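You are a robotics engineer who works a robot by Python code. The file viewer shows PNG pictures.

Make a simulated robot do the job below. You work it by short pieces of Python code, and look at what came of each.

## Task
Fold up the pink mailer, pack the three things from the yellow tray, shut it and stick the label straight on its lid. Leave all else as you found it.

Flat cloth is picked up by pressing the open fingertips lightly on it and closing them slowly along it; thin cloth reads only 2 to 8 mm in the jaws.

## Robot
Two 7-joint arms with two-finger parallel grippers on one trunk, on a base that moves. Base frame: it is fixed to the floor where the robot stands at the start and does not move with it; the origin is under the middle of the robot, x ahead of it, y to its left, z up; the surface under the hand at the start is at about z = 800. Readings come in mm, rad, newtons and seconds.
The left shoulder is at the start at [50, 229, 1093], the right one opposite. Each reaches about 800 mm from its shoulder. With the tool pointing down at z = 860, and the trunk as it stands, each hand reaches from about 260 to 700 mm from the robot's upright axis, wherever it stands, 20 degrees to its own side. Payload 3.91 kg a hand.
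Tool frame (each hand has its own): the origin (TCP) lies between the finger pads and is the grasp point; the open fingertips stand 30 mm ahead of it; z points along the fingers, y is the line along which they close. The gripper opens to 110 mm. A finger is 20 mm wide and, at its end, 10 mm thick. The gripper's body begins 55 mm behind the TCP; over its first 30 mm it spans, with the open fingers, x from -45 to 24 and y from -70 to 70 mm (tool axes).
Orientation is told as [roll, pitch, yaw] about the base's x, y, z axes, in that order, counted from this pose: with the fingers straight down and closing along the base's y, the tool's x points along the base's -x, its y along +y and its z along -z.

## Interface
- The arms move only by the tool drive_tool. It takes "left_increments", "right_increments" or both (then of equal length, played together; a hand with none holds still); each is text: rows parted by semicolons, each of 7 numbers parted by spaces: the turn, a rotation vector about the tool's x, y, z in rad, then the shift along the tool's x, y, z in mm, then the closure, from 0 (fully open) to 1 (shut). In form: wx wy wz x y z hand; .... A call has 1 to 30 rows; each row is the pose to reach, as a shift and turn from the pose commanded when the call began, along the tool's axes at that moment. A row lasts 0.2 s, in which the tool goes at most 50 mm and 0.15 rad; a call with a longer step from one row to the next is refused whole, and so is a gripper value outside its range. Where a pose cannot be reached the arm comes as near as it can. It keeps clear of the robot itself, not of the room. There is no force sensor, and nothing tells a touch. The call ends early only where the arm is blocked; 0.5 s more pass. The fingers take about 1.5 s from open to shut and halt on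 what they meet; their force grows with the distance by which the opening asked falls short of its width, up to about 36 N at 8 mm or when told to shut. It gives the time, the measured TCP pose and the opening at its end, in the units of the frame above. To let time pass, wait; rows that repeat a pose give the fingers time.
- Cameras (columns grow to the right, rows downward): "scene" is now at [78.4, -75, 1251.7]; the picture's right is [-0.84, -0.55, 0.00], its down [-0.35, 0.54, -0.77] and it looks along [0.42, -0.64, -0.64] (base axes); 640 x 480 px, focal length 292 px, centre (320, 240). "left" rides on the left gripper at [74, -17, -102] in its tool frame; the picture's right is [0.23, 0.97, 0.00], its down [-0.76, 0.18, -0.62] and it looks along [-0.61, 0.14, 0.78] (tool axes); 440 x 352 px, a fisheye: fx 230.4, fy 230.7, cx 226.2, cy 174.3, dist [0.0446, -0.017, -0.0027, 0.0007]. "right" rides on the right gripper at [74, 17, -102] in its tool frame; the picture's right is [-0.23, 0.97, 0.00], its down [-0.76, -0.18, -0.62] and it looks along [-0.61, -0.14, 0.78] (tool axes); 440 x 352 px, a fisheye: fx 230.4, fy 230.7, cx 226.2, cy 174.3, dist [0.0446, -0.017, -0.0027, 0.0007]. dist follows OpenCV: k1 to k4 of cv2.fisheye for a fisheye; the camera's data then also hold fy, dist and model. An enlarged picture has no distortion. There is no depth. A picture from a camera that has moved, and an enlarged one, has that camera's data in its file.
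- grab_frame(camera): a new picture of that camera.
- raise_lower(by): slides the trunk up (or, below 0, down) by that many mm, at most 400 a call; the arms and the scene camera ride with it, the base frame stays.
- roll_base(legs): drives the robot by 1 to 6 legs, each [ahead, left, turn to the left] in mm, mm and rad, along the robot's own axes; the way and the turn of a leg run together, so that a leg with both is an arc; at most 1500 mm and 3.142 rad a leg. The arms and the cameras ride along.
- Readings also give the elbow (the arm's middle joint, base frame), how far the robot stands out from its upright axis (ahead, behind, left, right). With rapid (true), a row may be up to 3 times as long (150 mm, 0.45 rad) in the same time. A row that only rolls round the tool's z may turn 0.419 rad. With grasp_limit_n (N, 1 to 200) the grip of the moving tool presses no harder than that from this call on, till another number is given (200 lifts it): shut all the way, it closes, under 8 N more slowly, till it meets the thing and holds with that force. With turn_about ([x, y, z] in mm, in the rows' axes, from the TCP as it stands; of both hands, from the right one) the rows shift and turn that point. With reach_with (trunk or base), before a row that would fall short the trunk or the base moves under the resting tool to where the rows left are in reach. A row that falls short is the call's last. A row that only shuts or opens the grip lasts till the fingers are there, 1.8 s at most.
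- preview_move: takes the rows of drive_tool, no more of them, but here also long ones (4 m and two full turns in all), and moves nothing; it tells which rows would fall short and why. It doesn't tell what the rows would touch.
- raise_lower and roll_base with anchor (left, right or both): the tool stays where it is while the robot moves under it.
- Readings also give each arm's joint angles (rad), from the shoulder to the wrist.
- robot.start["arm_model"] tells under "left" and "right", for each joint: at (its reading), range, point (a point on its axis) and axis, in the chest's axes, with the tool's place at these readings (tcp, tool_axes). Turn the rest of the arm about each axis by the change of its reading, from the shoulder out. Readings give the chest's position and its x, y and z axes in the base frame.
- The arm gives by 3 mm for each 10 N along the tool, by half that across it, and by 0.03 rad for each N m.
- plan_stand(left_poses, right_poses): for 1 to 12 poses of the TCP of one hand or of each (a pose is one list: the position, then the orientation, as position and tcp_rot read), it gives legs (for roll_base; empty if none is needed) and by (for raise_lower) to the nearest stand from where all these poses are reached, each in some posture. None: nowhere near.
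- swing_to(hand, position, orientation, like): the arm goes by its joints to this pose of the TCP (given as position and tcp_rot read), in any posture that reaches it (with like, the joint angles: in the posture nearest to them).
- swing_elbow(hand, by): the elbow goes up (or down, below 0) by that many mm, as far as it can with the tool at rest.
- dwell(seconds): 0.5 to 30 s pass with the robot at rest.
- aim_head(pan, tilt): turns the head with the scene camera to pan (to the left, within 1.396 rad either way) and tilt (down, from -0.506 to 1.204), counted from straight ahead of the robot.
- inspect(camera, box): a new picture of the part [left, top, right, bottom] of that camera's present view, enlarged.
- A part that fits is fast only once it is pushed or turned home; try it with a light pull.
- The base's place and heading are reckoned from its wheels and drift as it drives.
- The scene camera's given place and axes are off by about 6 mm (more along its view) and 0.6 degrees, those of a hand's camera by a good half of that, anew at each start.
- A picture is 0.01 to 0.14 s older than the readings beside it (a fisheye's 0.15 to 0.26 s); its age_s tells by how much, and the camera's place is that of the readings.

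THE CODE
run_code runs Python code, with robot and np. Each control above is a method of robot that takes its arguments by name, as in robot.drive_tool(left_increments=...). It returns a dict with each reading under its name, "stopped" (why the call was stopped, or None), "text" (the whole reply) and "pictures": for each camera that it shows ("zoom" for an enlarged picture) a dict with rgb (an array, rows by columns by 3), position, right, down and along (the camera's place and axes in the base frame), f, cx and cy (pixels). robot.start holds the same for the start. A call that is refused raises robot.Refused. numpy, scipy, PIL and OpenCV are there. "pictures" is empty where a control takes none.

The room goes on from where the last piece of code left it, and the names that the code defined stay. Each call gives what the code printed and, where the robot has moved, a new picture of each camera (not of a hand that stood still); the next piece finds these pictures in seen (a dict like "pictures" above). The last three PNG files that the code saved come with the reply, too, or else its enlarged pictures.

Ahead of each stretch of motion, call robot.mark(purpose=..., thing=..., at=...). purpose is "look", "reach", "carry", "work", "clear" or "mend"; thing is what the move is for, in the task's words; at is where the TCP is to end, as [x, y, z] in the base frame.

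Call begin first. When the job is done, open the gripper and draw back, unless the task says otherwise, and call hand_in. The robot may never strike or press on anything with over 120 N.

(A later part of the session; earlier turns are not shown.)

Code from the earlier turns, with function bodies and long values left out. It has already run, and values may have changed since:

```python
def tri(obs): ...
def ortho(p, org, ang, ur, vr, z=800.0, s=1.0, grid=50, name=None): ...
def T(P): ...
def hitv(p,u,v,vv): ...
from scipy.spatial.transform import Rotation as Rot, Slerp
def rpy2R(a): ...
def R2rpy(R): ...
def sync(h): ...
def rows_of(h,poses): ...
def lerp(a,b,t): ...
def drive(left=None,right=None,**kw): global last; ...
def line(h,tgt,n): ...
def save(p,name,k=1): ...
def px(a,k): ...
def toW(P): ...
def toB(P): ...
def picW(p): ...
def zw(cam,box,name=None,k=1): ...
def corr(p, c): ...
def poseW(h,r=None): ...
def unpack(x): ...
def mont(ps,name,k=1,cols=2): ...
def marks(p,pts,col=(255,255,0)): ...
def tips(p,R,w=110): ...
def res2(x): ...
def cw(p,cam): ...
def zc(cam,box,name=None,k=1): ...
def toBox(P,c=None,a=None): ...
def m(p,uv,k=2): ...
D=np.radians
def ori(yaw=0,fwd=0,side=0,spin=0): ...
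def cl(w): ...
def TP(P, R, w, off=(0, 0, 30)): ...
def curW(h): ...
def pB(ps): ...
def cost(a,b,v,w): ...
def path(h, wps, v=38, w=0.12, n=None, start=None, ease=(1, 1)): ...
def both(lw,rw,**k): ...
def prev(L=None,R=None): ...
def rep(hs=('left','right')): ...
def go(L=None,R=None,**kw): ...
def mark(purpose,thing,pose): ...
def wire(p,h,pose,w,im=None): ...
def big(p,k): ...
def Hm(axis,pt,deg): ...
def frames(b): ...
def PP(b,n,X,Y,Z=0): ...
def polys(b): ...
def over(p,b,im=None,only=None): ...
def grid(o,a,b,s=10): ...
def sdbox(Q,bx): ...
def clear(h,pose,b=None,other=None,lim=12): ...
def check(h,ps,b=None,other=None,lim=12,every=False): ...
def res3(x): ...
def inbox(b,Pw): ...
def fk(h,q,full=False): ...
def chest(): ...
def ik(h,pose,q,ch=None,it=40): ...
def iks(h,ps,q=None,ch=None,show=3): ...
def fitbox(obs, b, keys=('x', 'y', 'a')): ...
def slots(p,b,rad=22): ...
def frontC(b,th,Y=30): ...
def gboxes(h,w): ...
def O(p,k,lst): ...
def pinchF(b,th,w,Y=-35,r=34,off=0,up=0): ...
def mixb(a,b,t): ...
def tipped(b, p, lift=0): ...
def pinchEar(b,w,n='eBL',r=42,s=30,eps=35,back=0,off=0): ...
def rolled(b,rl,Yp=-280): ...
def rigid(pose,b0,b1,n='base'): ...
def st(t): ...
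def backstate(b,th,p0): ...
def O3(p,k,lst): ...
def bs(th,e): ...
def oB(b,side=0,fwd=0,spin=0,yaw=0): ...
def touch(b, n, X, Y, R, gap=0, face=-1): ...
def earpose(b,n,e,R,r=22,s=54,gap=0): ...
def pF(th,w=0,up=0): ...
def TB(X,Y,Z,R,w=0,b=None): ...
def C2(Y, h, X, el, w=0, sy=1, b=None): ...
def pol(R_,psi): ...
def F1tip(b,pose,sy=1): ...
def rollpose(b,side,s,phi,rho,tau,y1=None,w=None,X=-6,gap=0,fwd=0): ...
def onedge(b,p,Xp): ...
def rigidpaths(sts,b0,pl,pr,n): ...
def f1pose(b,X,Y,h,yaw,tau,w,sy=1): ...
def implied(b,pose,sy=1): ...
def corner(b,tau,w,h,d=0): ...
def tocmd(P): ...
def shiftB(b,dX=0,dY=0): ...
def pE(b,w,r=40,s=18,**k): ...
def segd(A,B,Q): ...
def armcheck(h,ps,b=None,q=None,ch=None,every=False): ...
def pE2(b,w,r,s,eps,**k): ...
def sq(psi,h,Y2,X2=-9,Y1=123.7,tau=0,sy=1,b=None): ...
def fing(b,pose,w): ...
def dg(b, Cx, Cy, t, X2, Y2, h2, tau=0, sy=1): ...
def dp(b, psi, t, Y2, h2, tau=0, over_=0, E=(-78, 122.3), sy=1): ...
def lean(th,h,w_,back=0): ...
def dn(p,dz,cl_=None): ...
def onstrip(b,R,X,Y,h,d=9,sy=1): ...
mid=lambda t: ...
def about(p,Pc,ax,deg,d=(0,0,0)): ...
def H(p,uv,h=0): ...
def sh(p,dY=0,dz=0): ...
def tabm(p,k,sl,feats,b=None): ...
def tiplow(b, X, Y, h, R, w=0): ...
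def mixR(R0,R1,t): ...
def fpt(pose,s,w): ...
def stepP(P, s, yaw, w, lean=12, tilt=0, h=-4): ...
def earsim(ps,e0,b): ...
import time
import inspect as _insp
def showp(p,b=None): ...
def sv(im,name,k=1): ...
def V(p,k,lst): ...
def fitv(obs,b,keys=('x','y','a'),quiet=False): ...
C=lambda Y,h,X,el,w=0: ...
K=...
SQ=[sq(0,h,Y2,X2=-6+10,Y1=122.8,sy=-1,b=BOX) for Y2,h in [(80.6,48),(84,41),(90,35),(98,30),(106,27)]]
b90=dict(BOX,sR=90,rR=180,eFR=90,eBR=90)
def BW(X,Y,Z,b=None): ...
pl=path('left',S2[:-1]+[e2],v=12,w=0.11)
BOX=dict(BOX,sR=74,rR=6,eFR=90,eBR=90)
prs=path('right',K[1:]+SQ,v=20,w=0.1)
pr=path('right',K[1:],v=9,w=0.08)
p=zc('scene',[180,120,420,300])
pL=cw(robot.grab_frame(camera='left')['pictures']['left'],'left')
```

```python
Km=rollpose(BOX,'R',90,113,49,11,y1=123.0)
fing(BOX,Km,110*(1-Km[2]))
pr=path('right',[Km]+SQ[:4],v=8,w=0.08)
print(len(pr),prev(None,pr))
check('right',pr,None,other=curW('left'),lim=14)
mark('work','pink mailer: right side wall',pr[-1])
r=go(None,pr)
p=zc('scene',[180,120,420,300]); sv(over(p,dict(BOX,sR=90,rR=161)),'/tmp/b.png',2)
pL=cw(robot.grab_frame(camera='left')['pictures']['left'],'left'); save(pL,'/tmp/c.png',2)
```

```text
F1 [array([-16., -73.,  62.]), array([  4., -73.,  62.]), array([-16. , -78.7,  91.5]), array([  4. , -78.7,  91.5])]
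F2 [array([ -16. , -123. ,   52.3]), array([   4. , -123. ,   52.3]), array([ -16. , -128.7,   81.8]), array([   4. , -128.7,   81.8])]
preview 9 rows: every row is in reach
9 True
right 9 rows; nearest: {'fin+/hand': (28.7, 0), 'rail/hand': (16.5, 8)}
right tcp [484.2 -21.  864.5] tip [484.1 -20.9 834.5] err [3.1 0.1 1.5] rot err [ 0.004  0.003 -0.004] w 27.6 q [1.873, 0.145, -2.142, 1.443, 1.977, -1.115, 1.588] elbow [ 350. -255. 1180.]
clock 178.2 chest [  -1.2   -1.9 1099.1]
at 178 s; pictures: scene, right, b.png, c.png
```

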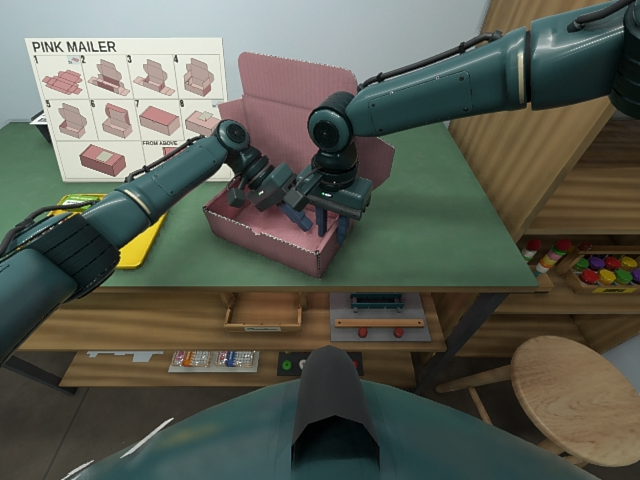

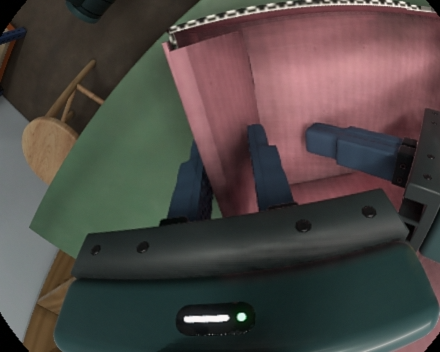

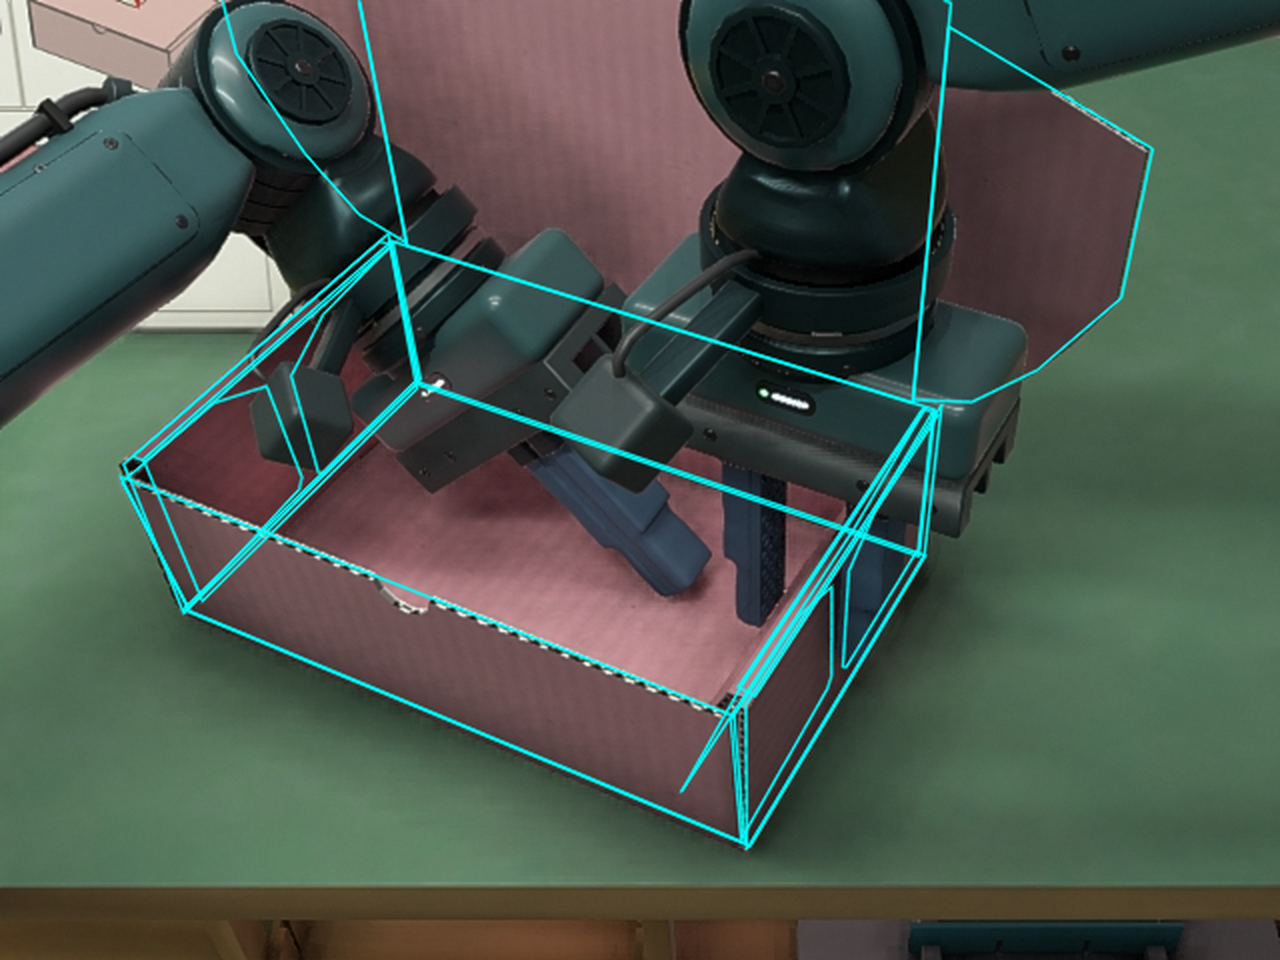

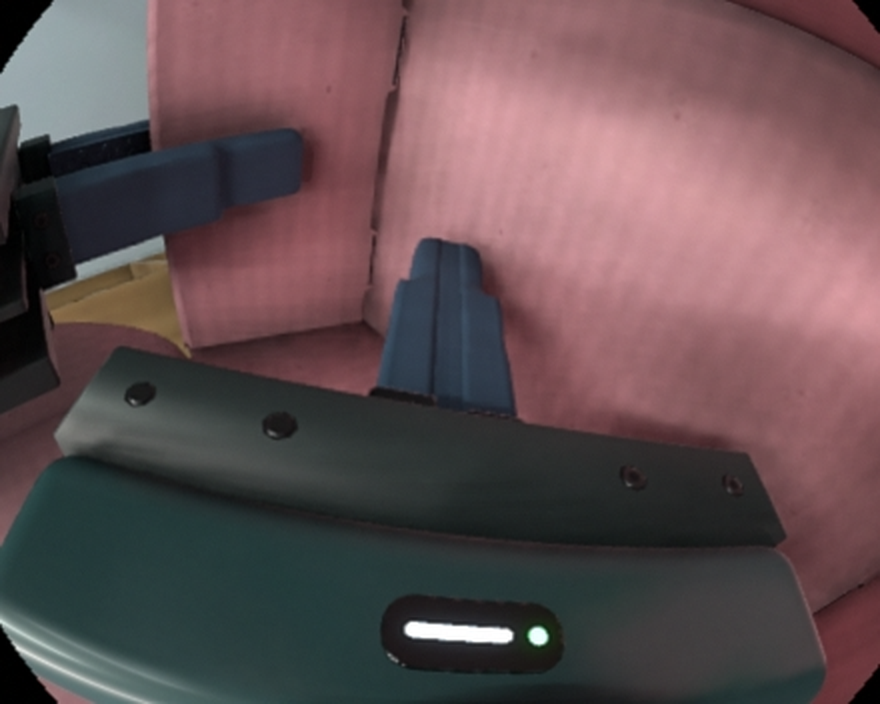

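```python
pz=zc('left',[150,0,260,180],'/tmp/a.png',2)
pz2=zc('right',[150,10,290,122],'/tmp/b.png',2)
pz3=zc('scene',[295,235,345,285],'/tmp/c.png',2)
fing(BOX,poseW('right'),27.6) if len(poseW('right'))==3 else print(poseW('right'))
```

```text
(array([484.178, -20.985, 864.5  ]), array([[-0.89 ,  0.456, -0.003],
       [ 0.456,  0.89 ,  0.004],
       [ 0.004,  0.002, -1.   ]]))
at 178 s; pictures: a.png, b.png, c.png
```

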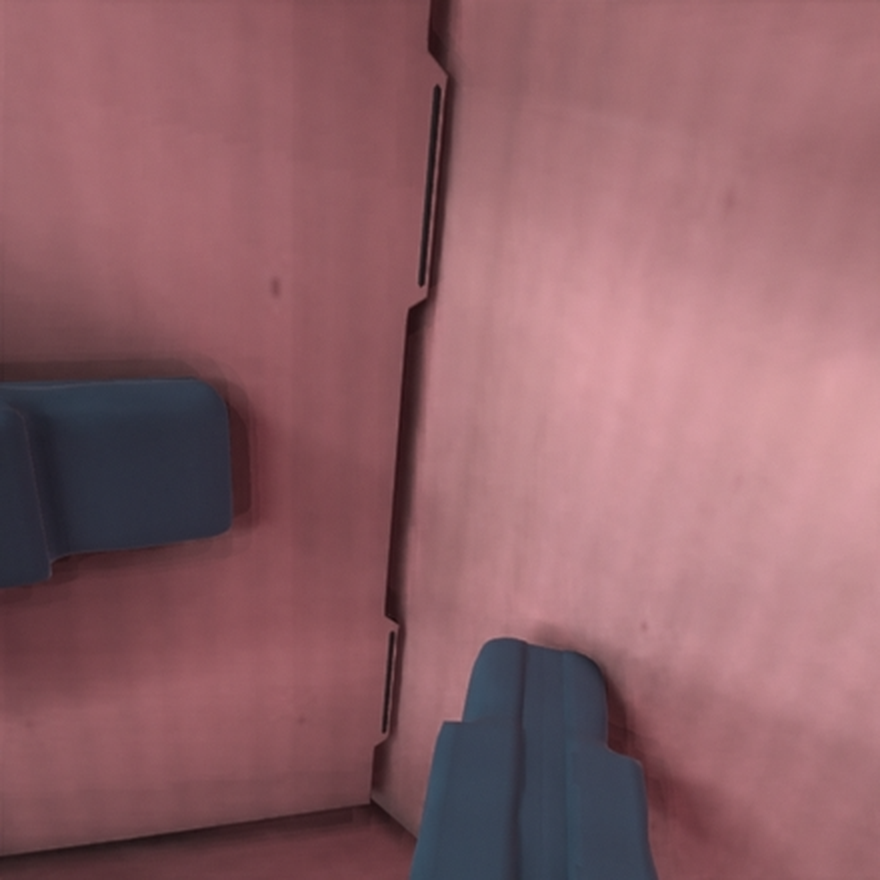

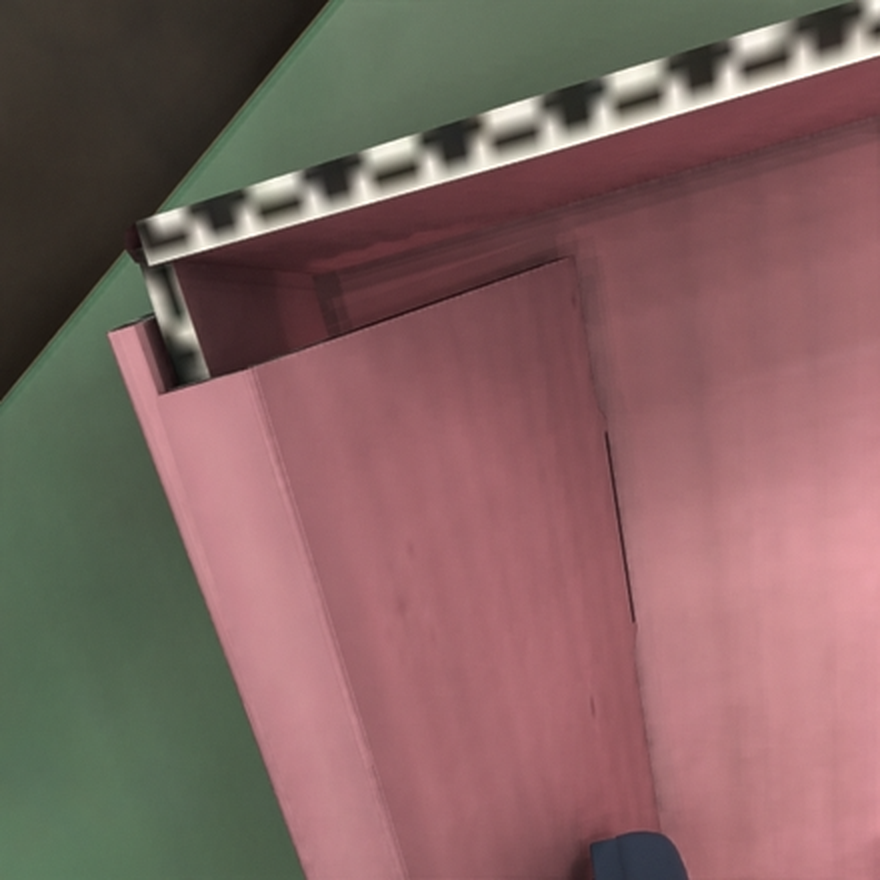

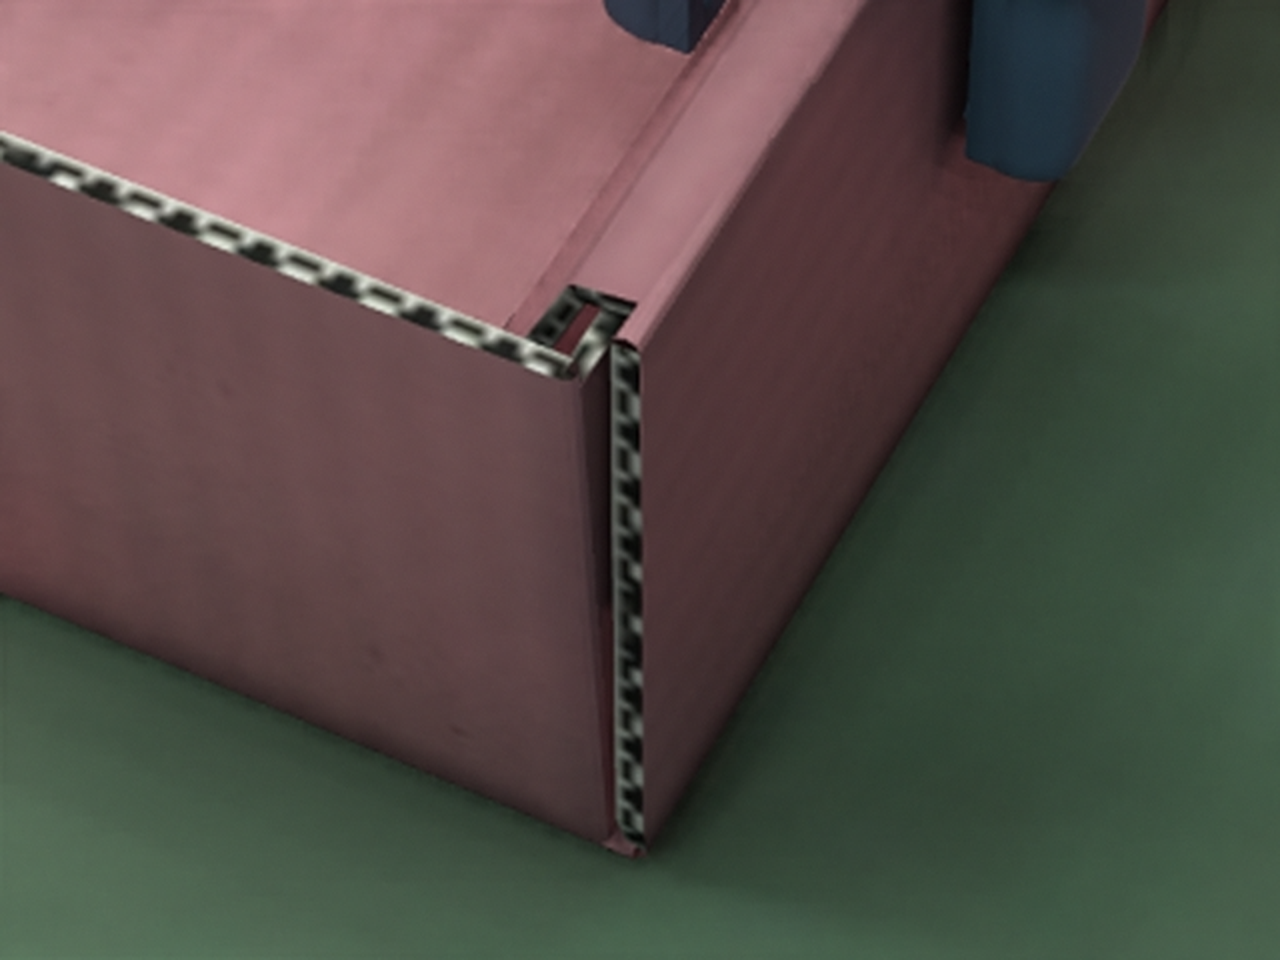

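```python
def pinchR(X,Yo,h,w,tau=0,lean_=0,wcmd=None,b=None):
    # outer pad tip at (X,Yo,h); tau>0 body outward; lean_>0 body toward the front
    b=b or BOX
    Xb=np.array([np.cos(D(b['a'])),np.sin(D(b['a'])),0]); Yb=np.array([-Xb[1],Xb[0],0]); Zb=np.array([0,0,1.])
    R=np.column_stack([-Xb,Yb,-Zb])
    R=Rot.from_rotvec(Xb*D(tau)).as_matrix()@Rot.from_rotvec(-Yb*D(lean_)).as_matrix()@R
    P=BW(X,Yo,h,b)+R[:,1]*w/2-30*R[:,2]
    return (P,R,cl(w if wcmd is None else wcmd))
a1=pinchR(-6,-123.5,26,19,-1.5,wcmd=16); a2=pinchR(-6,-125.3,22,12.3,-3,wcmd=7)
for a,w in((a1,19),(a2,12.3)): fing(BOX,a,w)
fing(BOX,poseW('right'),27.6)
pr=path('right',[a1,a2],v=2.5,w=0.05)+[a2]
print(len(pr),prev(None,pr))
check('right',pr,None,other=curW('left'),lim=14)
```

```text
F1 [array([ -16. , -104.5,   25.5]), array([   4. , -104.5,   25.5]), array([ -16. , -103.7,   55.5]), array([   4. , -103.7,   55.5])]
F2 [array([ -16. , -123.5,   26. ]), array([   4. , -123.5,   26. ]), array([ -16. , -122.7,   56. ]), array([   4. , -122.7,   56. ])]
F1 [array([ -16. , -113. ,   21.4]), array([   4. , -113. ,   21.4]), array([ -16. , -111.4,   51.3]), array([   4. , -111.4,   51.3])]
F2 [array([ -16. , -125.3,   22. ]), array([   4. , -125.3,   22. ]), array([ -16. , -123.7,   52. ]), array([   4. , -123.7,   52. ])]
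F1 [array([-13.4, -95. ,  31.6]), array([  6.6, -95.1,  31.5]), array([-13.3, -95. ,  61.6]), array([  6.7, -95.1,  61.5])]
F2 [array([ -13.5, -122.6,   31.5]), array([   6.5, -122.7,   31.4]), array([ -13.4, -122.6,   61.5]), array([   6.6, -122.7,   61.4])]
preview 7 rows: every row is in reach
7 True
right 7 rows; nearest: {'rail/hand': (15.3, 1), 'body/hand': (25.5, 4)}
at 178 s; pictures: scene
```

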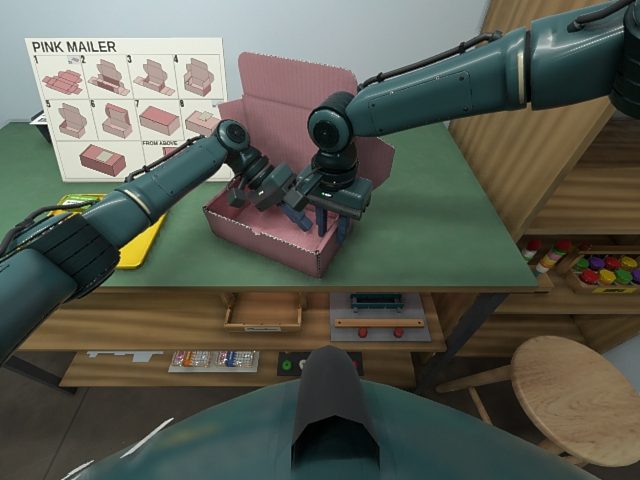

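```python
pr=path('right',[a1,a2],n=5,ease=(0,0))
print([round(110*(1-x[2]),1) for x in pr])
pr=pr+[a2]
mark('work','pink mailer: right side wall',pr[-1])
r=go(None,pr)
fing(BOX,poseW('right'),r['right_opening'] if 'right_opening' in r else 12)
pz=zc('left',[150,0,260,180],'/tmp/a.png',2)
pz2=zc('right',[150,10,290,122],'/tmp/b.png',2)
pz3=zc('scene',[295,235,345,285],'/tmp/c.png',2)
```

```text
[21.2, 17.7, 14.1, 10.6, 7.0]
right tcp [481.7 -22.3 863.7] tip [481.8 -22.2 833.7] err [3.8 5.3 9.1] rot err [ 0.047 -0.027 -0.005] w 20.9 q [1.873, 0.154, -2.143, 1.454, 1.967, -1.112, 1.595] elbow [ 349. -259. 1180.]
clock 179.6 chest [  -2.2   -0.8 1097.4]
F1 [array([ -14.9, -105. ,   30.7]), array([   5.1, -105.1,   30.7]), array([ -15. , -105.1,   60.7]), array([   5. , -105.2,   60.7])]
F2 [array([ -14.9, -117. ,   30.7]), array([   5.1, -117.1,   30.7]), array([ -15. , -117.1,   60.7]), array([   5. , -117.2,   60.7])]
at 180 s; pictures: scene, right, a.png, b.png, c.png
```

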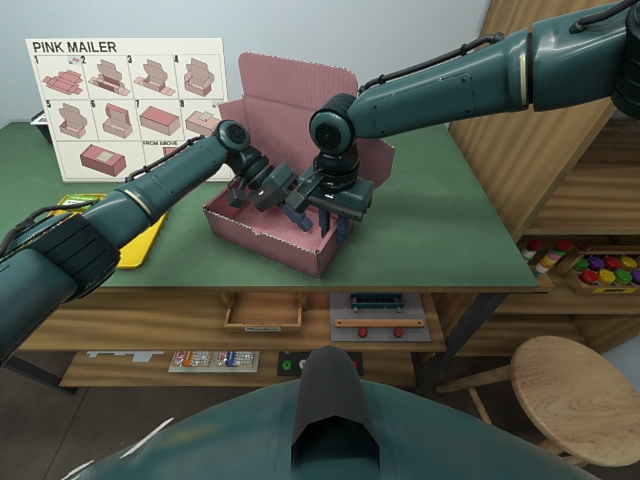

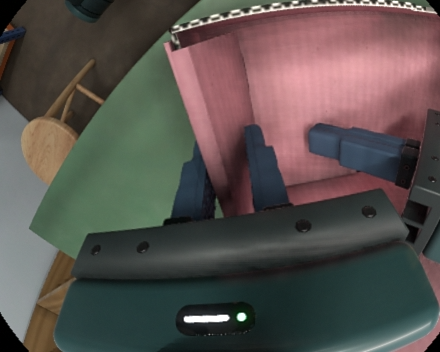

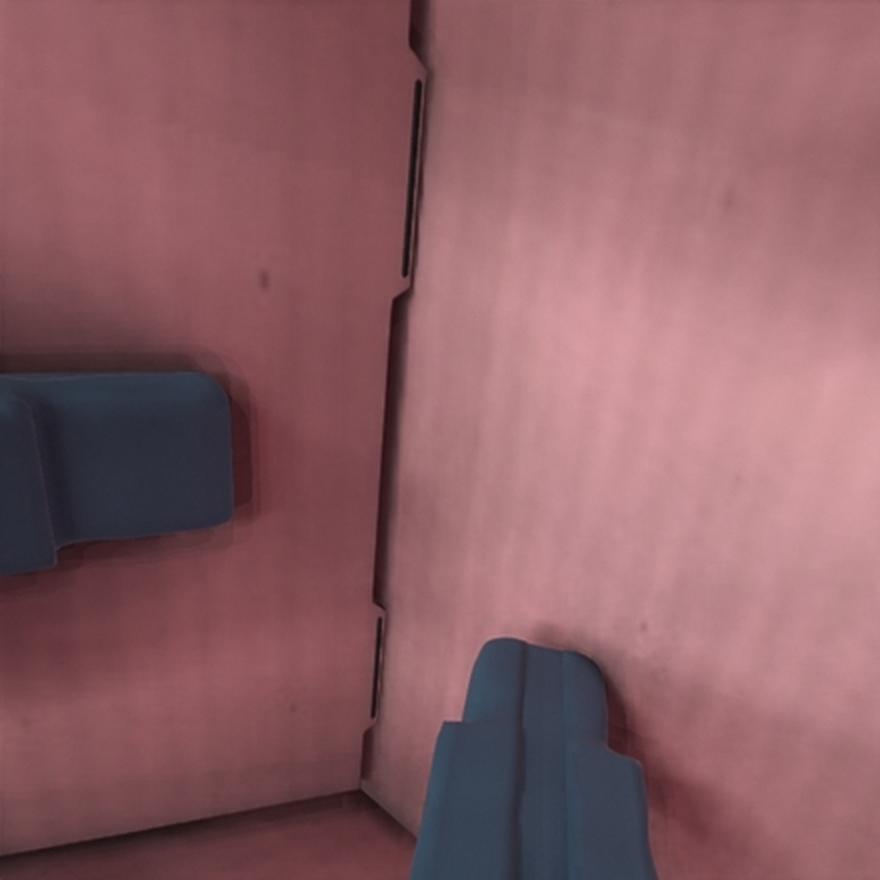

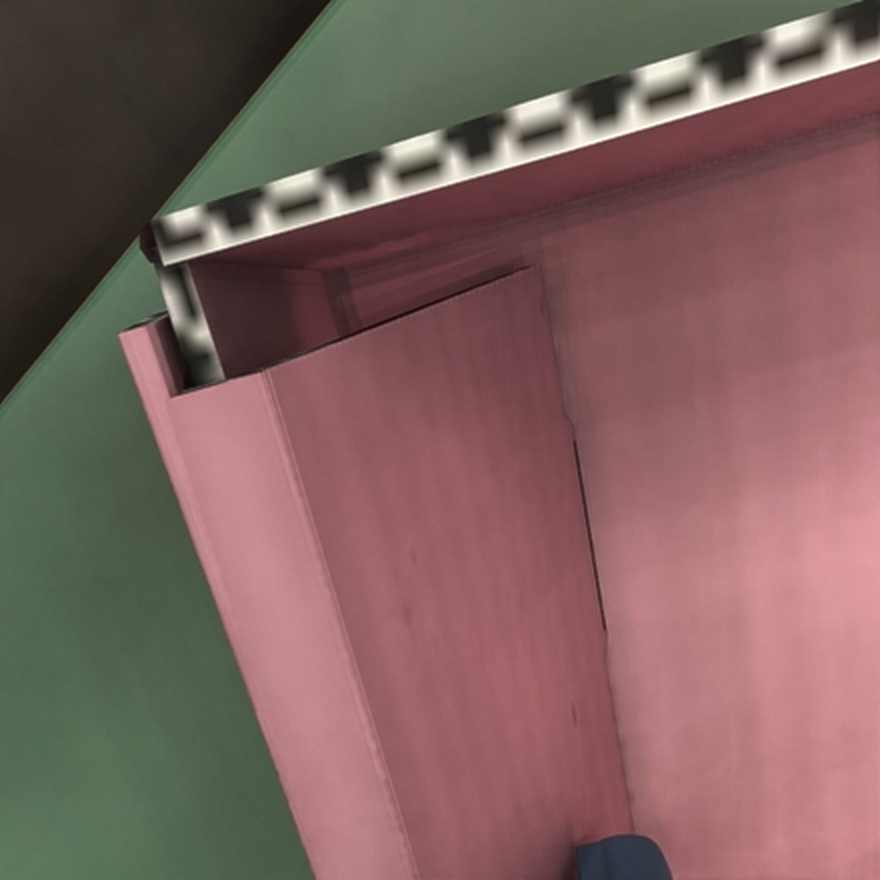

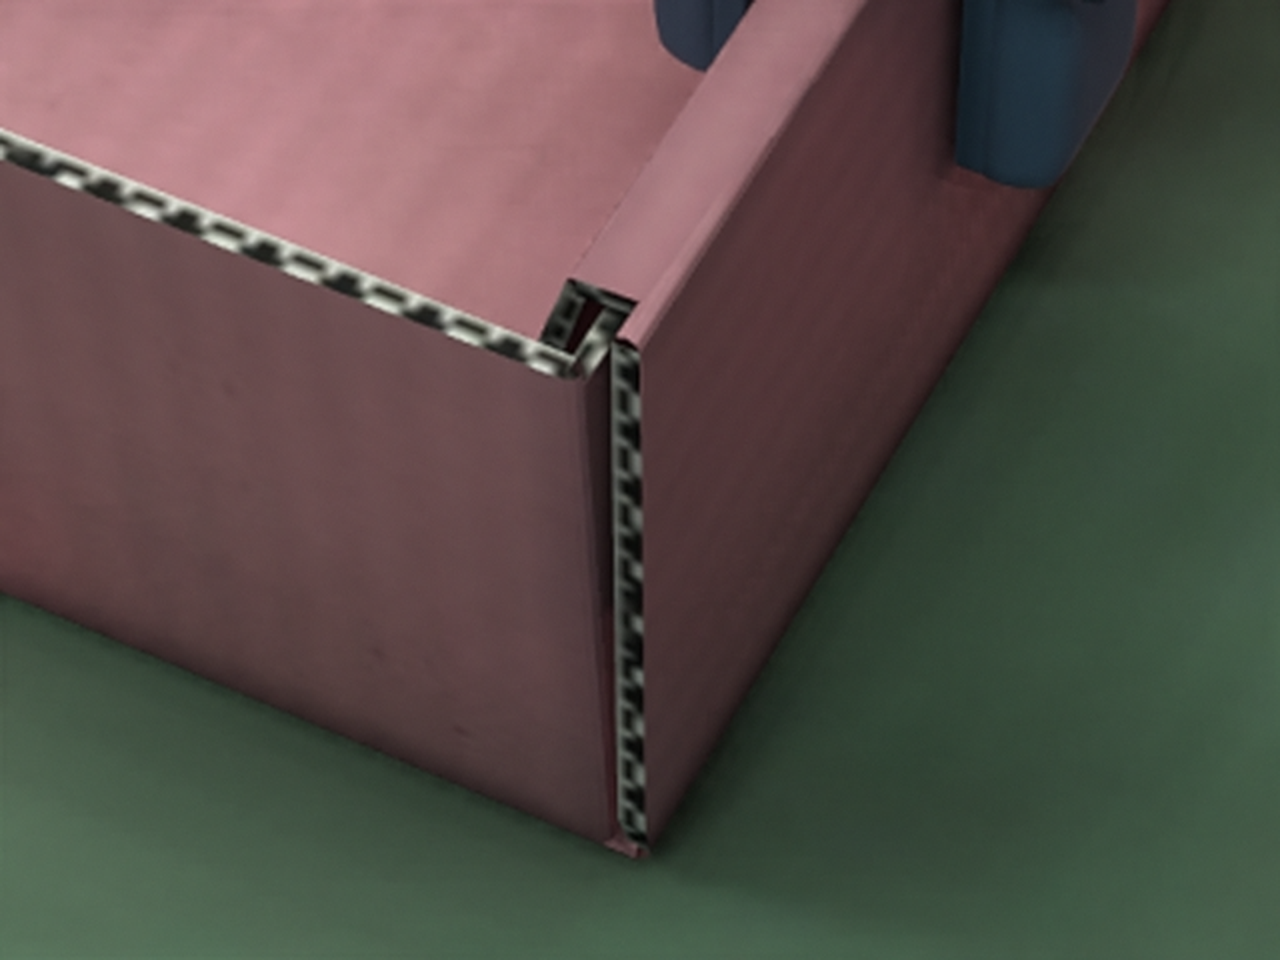

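```python
a1=pinchR(-5,-121.5,32.5,19,3,wcmd=7); a2=pinchR(-5,-122,33,12,3,wcmd=0); a3=pinchR(-5,-122.4,32.5,9,1,wcmd=0)
pr=path('right',[a1],n=2,ease=(0,0))+path('right',[a2,a3],n=4,start=a1,ease=(0,0))
mark('work','pink mailer: right side wall',pr[-1])
r=go(None,pr)
print([k for k in r.keys()])
```

```text
right tcp [478.5 -29.1 866.9] tip [478.7 -28.6 836.9] err [ 0.1 -0.4  1.3] rot err [ 0.001 -0.001 -0.007] w 9.3 q [1.88, 0.187, -2.138, 1.496, 1.951, -1.096, 1.607] elbow [ 347. -269. 1180.]
clock 181.2 chest [  -1.7   -1.1 1097.9]
['stopped', 'text', 'clock', 'left_position', 'left_tcp_rot', 'left_gripper_width', 'left_joint angles', 'left_elbow', 'right_position', 'right_tcp_rot', 'right_gripper_width', 'right_joint angles', 'right_elbow', "right joints allow a turn about the tool's z of", 'trunk travel left (down, up)', 'robot x, y, heading', 'stands out', 'chest position', 'chest axes', 'head pan, tilt', 'pictures']
at 181 s; pictures: scene, right
```

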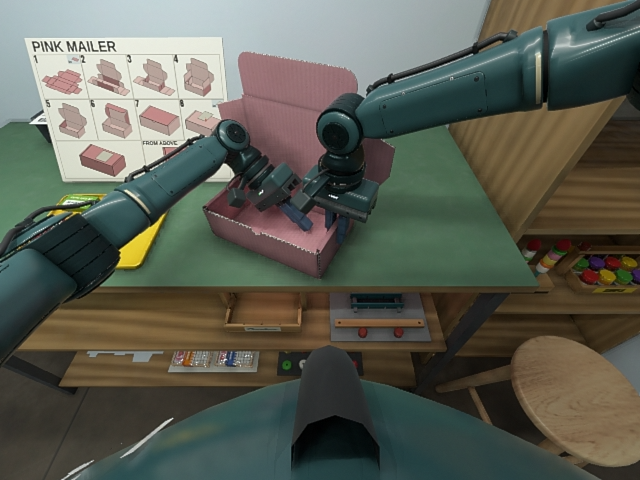

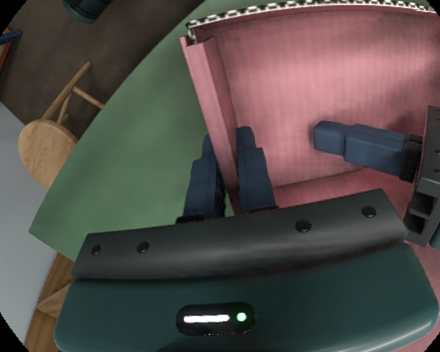

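```python
pz=zc('left',[150,0,260,180],'/tmp/a.png',2)
pz2=zc('right',[150,10,290,122],'/tmp/b.png',2)
pz3=zc('scene',[295,235,345,285],'/tmp/c.png',2)
```

```text
at 181 s; pictures: a.png, b.png, c.png
```

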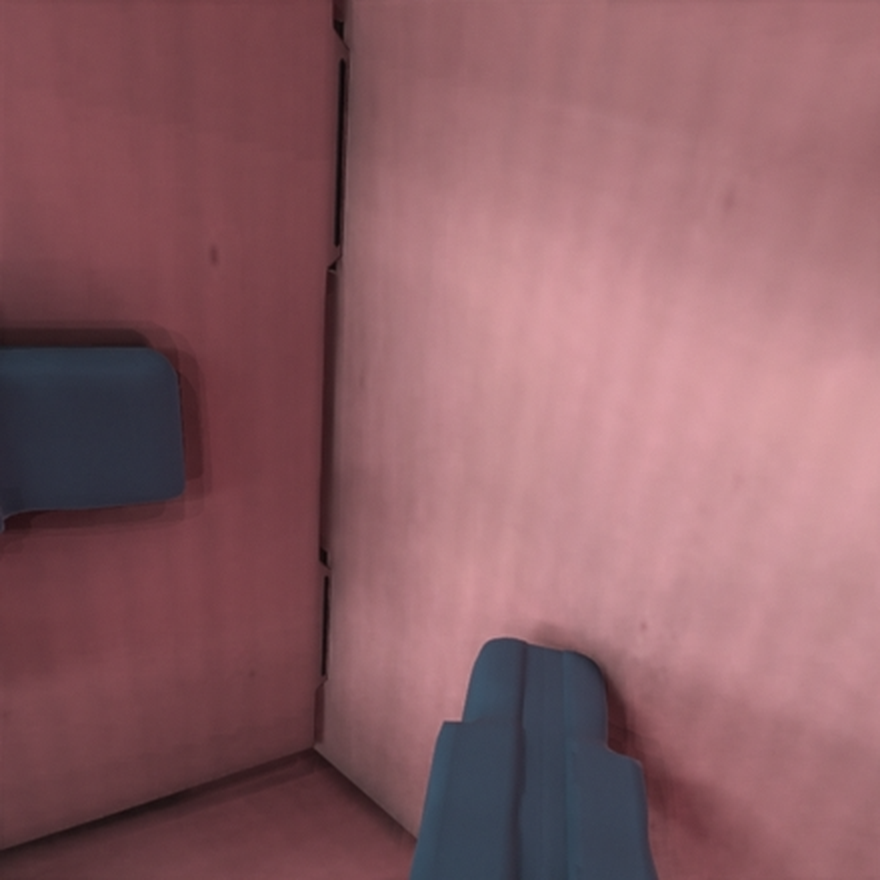

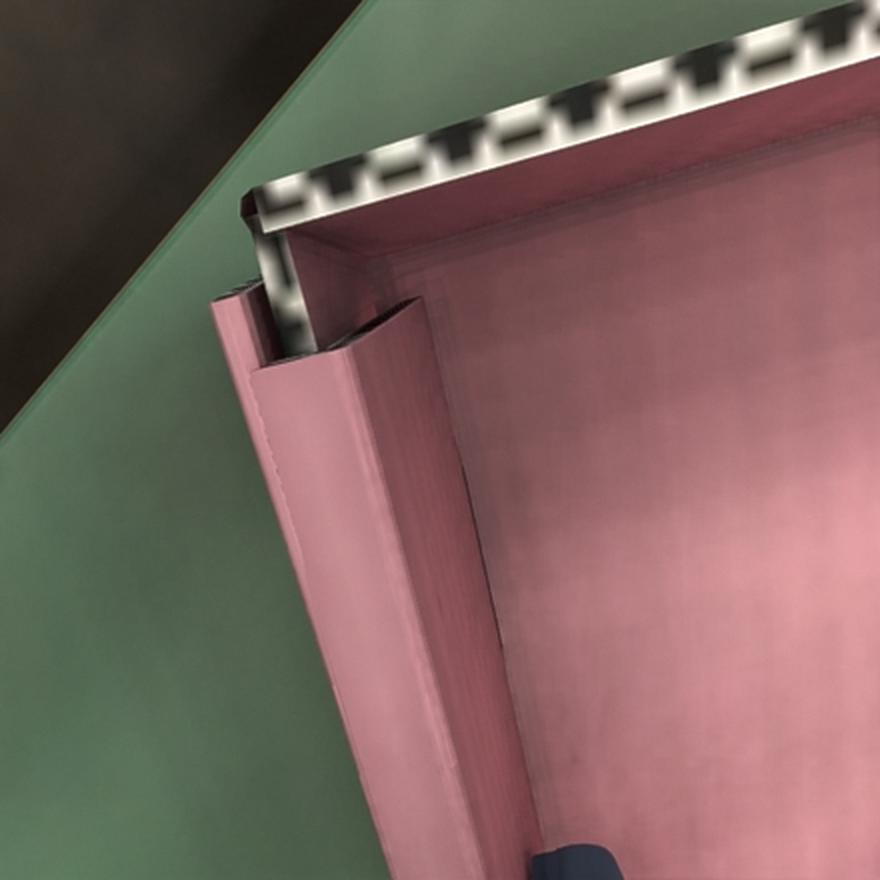

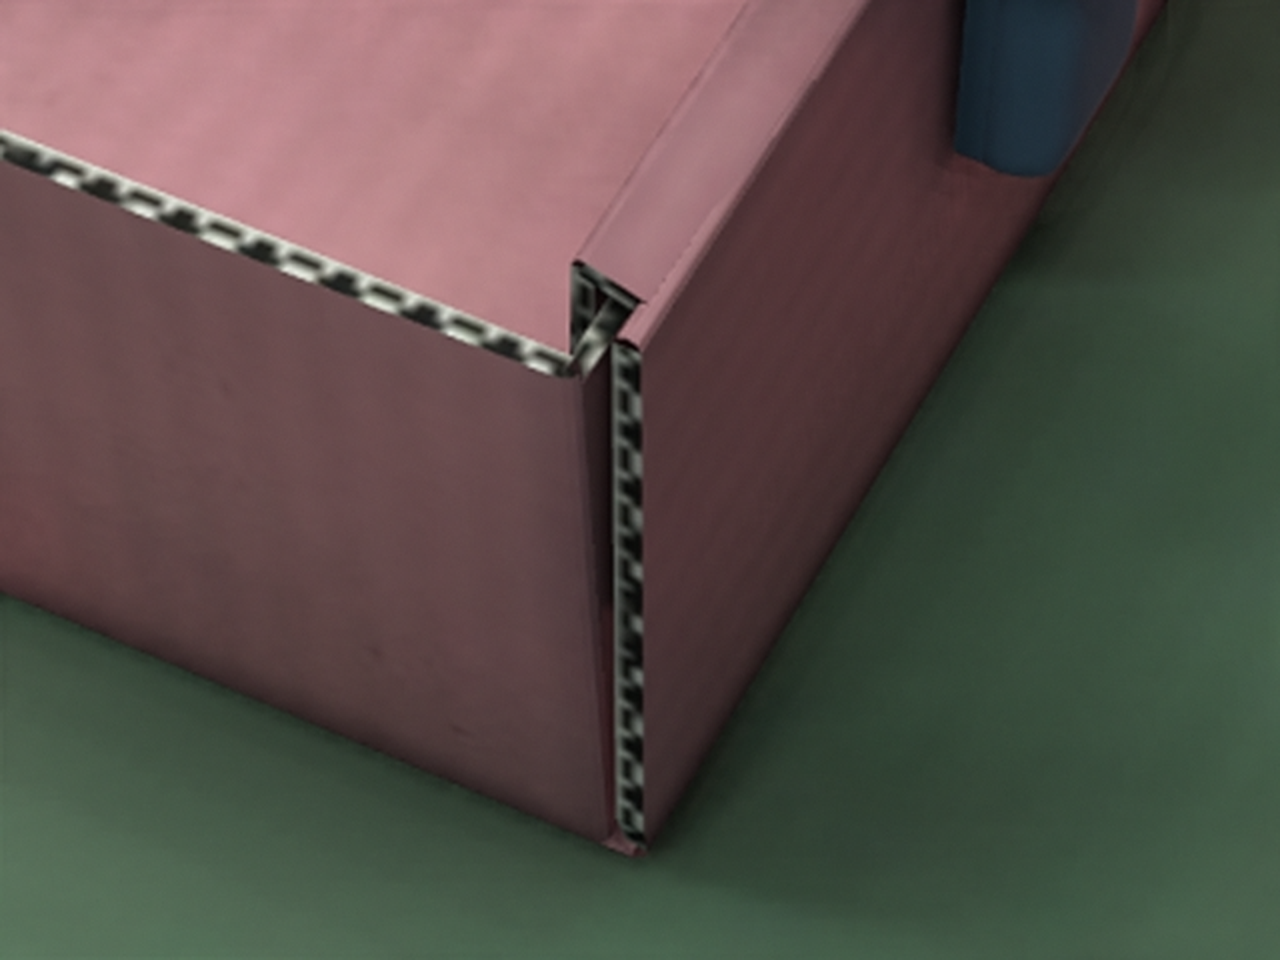

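```python
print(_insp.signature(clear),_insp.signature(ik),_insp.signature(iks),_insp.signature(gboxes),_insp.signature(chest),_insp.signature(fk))
g=gboxes('left',0) if gboxes.__code__.co_argcount==2 else None
print(g)
BOX=dict(BOX,sR=90,rR=180,eFR=90,eBR=90)
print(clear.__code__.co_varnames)
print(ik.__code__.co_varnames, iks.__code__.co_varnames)
print(r["right joints allow a turn about the tool's z of"],r['trunk travel left (down, up)'],r['stands out'])
```

```text
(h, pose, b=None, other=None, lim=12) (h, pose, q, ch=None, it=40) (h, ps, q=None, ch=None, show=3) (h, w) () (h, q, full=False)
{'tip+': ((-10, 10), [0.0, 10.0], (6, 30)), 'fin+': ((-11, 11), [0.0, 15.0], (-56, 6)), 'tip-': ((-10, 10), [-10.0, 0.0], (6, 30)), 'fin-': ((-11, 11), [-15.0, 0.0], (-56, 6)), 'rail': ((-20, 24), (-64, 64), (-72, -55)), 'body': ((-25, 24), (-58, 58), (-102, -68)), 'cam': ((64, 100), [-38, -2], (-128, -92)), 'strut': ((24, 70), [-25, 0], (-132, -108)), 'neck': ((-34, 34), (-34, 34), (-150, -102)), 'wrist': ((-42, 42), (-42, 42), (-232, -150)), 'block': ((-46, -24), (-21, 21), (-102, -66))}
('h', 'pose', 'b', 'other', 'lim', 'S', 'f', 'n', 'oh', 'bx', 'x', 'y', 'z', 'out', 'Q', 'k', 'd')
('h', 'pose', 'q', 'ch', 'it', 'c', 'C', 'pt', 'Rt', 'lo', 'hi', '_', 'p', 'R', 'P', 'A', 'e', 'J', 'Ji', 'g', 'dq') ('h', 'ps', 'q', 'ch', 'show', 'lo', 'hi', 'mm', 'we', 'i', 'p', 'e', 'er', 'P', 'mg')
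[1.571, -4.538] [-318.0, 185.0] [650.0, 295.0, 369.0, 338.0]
at 181 s; pictures: none, as the robot has not moved
```

```python
def axesB(b=None):
    b=b or BOX
    Xb=np.array([np.cos(D(b['a'])),np.sin(D(b['a'])),0]); return Xb,np.array([-Xb[1],Xb[0],0]),np.array([0,0,1.])
def RB(tau=0,lean_=0,spin=0,b=None):
    # tau>0: body toward -Y; lean_>0: body toward the front (-X); spin about the tool's z
    Xb,Yb,Zb=axesB(b)
    R=np.column_stack([-Xb,Yb,-Zb])@Rot.from_rotvec([0,0,D(spin)]).as_matrix()
    return Rot.from_rotvec(Xb*D(tau)).as_matrix()@Rot.from_rotvec(-Yb*D(lean_)).as_matrix()@R
print(np.round(inbox(BOX,BW(0,0,0)-100*RB(0,30)[:,2]),0),np.round(inbox(BOX,BW(0,0,0)-100*RB(30,0)[:,2]),0))
def pressL(Xc,tau,lean_,spin,Y=-114,h=78.5,b=None):
    R=RB(-tau,lean_,spin,b)
    # contact at the middle of the end face's lowest edge as seen along X
    Xb,Yb,Zb=axesB(b); n=np.array([np.sin(D(tau))*Yb+np.cos(D(tau))*Zb][0])
    offs=[R[:,0]*sx*8+R[:,1]*sy*8 for sx,sy in((1,0),(-1,0),(0,1),(0,-1))]
    o=min(offs,key=lambda v:v@n) if abs(lean_)>3 else np.zeros(3)
    return (BW(Xc,Y,h,b)-o-30*R[:,2],R,1.0)
def rightlean(lam,X=-5,hc=54):
    R=RB(0.5,lam); return (BW(X,-117.7,hc)-10*R[:,2],R,cl(9.3))
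qL=np.array(r['left_joint angles']); qR=np.array(r['right_joint angles'])
c0=clear('left',pressL(40,30,10,0),BOX,rightlean(0),30); print(c0)
print(ik('left',pressL(40,30,10,0),qL))
```

```text
[-50.   0.  87.] [  0. -50.  87.]
{'tip+/B': 19.3, 'tip-/B': 20.6, 'tip+/lid': 19.1, 'fin+/lid': 22.3, 'tip-/lid': 19.3, 'fin-/lid': 22.3, 'rail/lid': 23.9, 'body/lid': 21.2, 'neck/lid': 18.2, 'wrist/lid': 18.6, 'block/lid': 0.2, 'body/flap': 26.0, 'neck/flap': 19.5, 'wrist/flap': 18.6, 'block/flap': 14.5, 'tip+/eBR': 10.3, 'tip-/eBR': 10.4, 'tip+/wR': 19.1, 'fin+/wR': 24.4, 'tip-/wR': 19.1, 'fin-/wR': 22.3, 'rail/wR': 23.9, 'body/wR': 21.2, 'tip+/sR': 8.0, 'tip-/sR': 6.4, 'fin-/sR': 29.7, 'tip+/tR': 3.4, 'fin+/tR': 26.8, 'tip-/tR': 3.4, 'fin-/tR': 26.8, 'tip+/rR': 3.4, 'fin+/rR': 26.8, 'tip-/rR': 3.4, 'fin-/rR': 26.8, 'tip+/hand': 27.9, 'fin+/hand': 2.4, 'tip-/hand': 24.4, 'fin-/hand': -3.6, 'rail/hand': -8.2, 'body/hand': -16.3, 'cam/hand': -4.6, 'strut/hand': 11.0, 'neck/hand': 2.0, 'wrist/hand': 13.8, 'block/hand': 18.9}
(array([ 1.274,  0.238, -1.162,  1.23 ,  1.574, -1.393,  0.473]), np.float64(0.0001142644709223883), 1.5724928598989713e-07, array([[  48.096,  163.53 , 1097.902],
       [  48.012,  227.934, 1097.889],
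       [ 134.464,  249.976, 1071.549],
       [ 342.583,  283.533, 1016.346],
       [ 417.025,  221.003, 1028.574],
       [ 542.702,   65.785, 1070.309],
       [ 538.983,   37.316, 1023.395]]))
at 181 s; pictures: none, as the robot has not moved
```

```python
t0=time.time(); res=[]
for lam in (0,20,35):
  Rp=rightlean(lam)
  for Xc in (-58,-45,30,42,55):
    for tau in (25,35,45):
      for ln in ((0,20,40) if Xc<0 else (0,10)):
        for spin in (0,90,-90):
            P=pressL(Xc,tau,ln,spin)
            c=clear('left',P,BOX,Rp,30)
            hd=min([v for k,v in c.items() if k.endswith('hand')]+[30])
            bx=min([v for k,v in c.items() if not k.endswith('hand') and not k.startswith(('tip','fin'))]+[30])
            if hd>5 and bx>0:
                q,e,er,_=ik('left',P,qL)
                res.append((lam,Xc,tau,ln,spin,hd,bx,round(e,1),np.round(q,2).tolist()))
print(time.time()-t0)
for x in res: print(x)
for lam in (20,35): print(lam,np.round(ik('right',rightlean(lam),qR)[0],2),ik('right',rightlean(lam),qR)[1],{k:v for k,v in clear('right',rightlean(lam),BOX,curW('left'),20).items() if not k.startswith(('tip','fin'))})
```

```text
9.88498854637146
(0, -58, 45, 40, -90, 7.4, 30, np.float64(0.0), [0.84, 0.77, -1.06, 2.1, 1.15, -0.79, 2.54])
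(0, -45, 45, 40, -90, 7.4, 30, np.float64(0.0), [0.87, 0.74, -1.07, 2.05, 1.16, -0.79, 2.52])
(20, 30, 45, 0, 0, 8.0, 0.7, np.float64(0.0), [1.21, 0.2, -1.06, 1.01, 1.8, -1.54, 0.26])
(35, 30, 35, 0, 0, 6.4, 0.7, np.float64(0.0), [1.27, 0.19, -1.13, 1.07, 1.7, -1.55, 0.36])
(35, 30, 45, 0, 0, 19.9, 0.7, np.float64(0.0), [1.21, 0.2, -1.06, 1.01, 1.8, -1.54, 0.26])
(35, 30, 45, 10, 0, 14.0, 10.3, np.float64(0.0), [1.15, 0.29, -1.04, 1.22, 1.73, -1.35, 0.36])
20 [ 1.99  0.07 -2.24  1.67  1.62 -1.05  2.01] 0.0011922075262722676 {'rail/hand': 27.1}
35 [ 1.97 -0.01 -2.24  1.76  1.33 -1.21  2.28] 0.0009884626871854878 {'rail/sR': 18.3, 'rail/tR': 18.3, 'rail/rR': 18.3, 'rail/hand': 30.5}
at 181 s; pictures: none, as the robot has not moved
```

```python
def rl(lam,X,h,Y=-117.7,tau=0.3):
    R=RB(tau,lam); return (BW(X,Y,h)-30*R[:,2],R,1.0)
R1=rl(35,1,30)
pr=path('right',[R1],v=20,w=0.11)
print(len(pr),prev(None,pr))
chk=lambda p,w:(p[0],p[1],cl(w))
check('right',[chk(x,9.3) for x in pr],BOX,other=curW('left'),lim=15)
armcheck('right',pr,BOX)
best=[]
for Xc in (24,30,36):
  for tau in (35,40,45):
    for ln in (4,8,12):
        P=pressL(Xc,tau,ln,0,h=72)
        c=clear('left',P,BOX,chk(R1,9.3),30)
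        hd=min([v for k,v in c.items() if k.endswith('hand')]+[30]); bx=min([v for k,v in c.items() if not k.endswith('hand') and not k.startswith(('tip','fin'))]+[30])
        print(Xc,tau,ln,hd,bx,min(c,key=lambda k:c[k] if k.endswith('hand') else 99))
```

```text
preview 7 rows: every row is in reach
7 True
right 7 rows; nearest: {'tip+/eFR': (5.4, 0), 'fin+/eFR': (5.2, 0), 'tip-/eFR': (3.3, 5), 'fin-/eFR': (3.4, 6), 'tip+/eBR': (5.4, 0), 'fin+/eBR': (5.5, 0), 'tip-/eBR': (3.4, 3), 'fin-/eBR': (4.0, 0), 'tip+/sR': (7.9, 0), 'fin+/sR': (7.6, 0), 'tip-/sR': (0.8, 5), 'fin-/sR': (0.9, 6), 'fin+/tR': (1.7, 0), 'fin-/tR': (1.1, 6), 'tip+/rR': (2.0, 0), 'fin+/rR': (1.7, 0), 'tip-/rR': (6.7, 5), 'fin-/rR': (6.8, 6), 'rail/hand': (25.2, 2), 'rail/sR': (10.7, 6), 'rail/tR': (10.6, 6), 'rail/rR': (10.7, 6), 'rail/eFR': (13.9, 6)}
right arm nearest {'box': (39, 0)}
24 35 4 5.0 5.6 cam/hand
24 35 8 0.2 12.6 cam/hand
24 35 12 0.0 19.9 cam/hand
24 40 4 11.8 5.6 cam/hand
24 40 8 10.5 12.6 cam/hand
24 40 12 4.8 19.9 cam/hand
24 45 4 21.5 5.6 cam/hand
24 45 8 17.0 12.6 cam/hand
24 45 12 12.8 19.9 cam/hand
30 35 4 5.7 -0.4 cam/hand
30 35 8 1.8 6.6 cam/hand
30 35 12 0.2 13.9 cam/hand
30 40 4 15.4 -0.4 cam/hand
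30 40 8 10.8 6.6 cam/hand
30 40 12 7.3 13.9 cam/hand
30 45 4 21.3 -0.2 cam/hand
30 45 8 16.1 6.6 cam/hand
30 45 12 11.5 13.9 cam/hand
36 35 4 6.4 -6.0 cam/hand
36 35 8 2.7 0.7 cam/hand
36 35 12 0.2 7.9 cam/hand
36 40 4 15.9 -6.0 cam/hand
36 40 8 11.6 0.7 cam/hand
36 40 12 6.4 7.9 cam/hand
36 45 4 20.9 -6.0 cam/hand
36 45 8 15.3 0.6 cam/hand
36 45 12 10.3 7.9 cam/hand
at 181 s; pictures: scene
```

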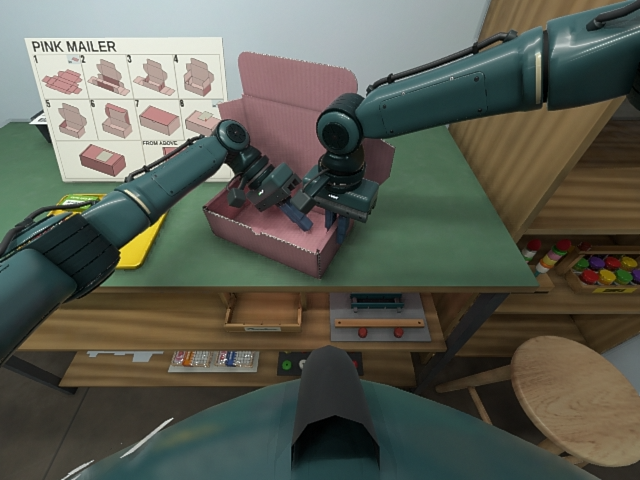

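```python
mark('work','pink mailer: right side wall tabs',pr[-1])
r=go(None,pr,grasp_limit_n=15)
pz=zc('left',[150,0,260,180],'/tmp/a.png',2)
pz3=zc('scene',[270,200,370,285],'/tmp/c.png',2)
```

```text
right tcp [473.7 -26.7 862.8] tip [489.  -34.5 838.2] err [ 5.  -3.6  5.2] rot err [-0.001  0.001 -0.006] w 9.3 q [1.948, -0.007, -2.231, 1.745, 1.321, -1.22, 2.279] elbow [ 338. -213. 1198.]
clock 183.0 chest [  -2.    -1.6 1097.8]
at 183 s; pictures: scene, right, a.png, c.png
```

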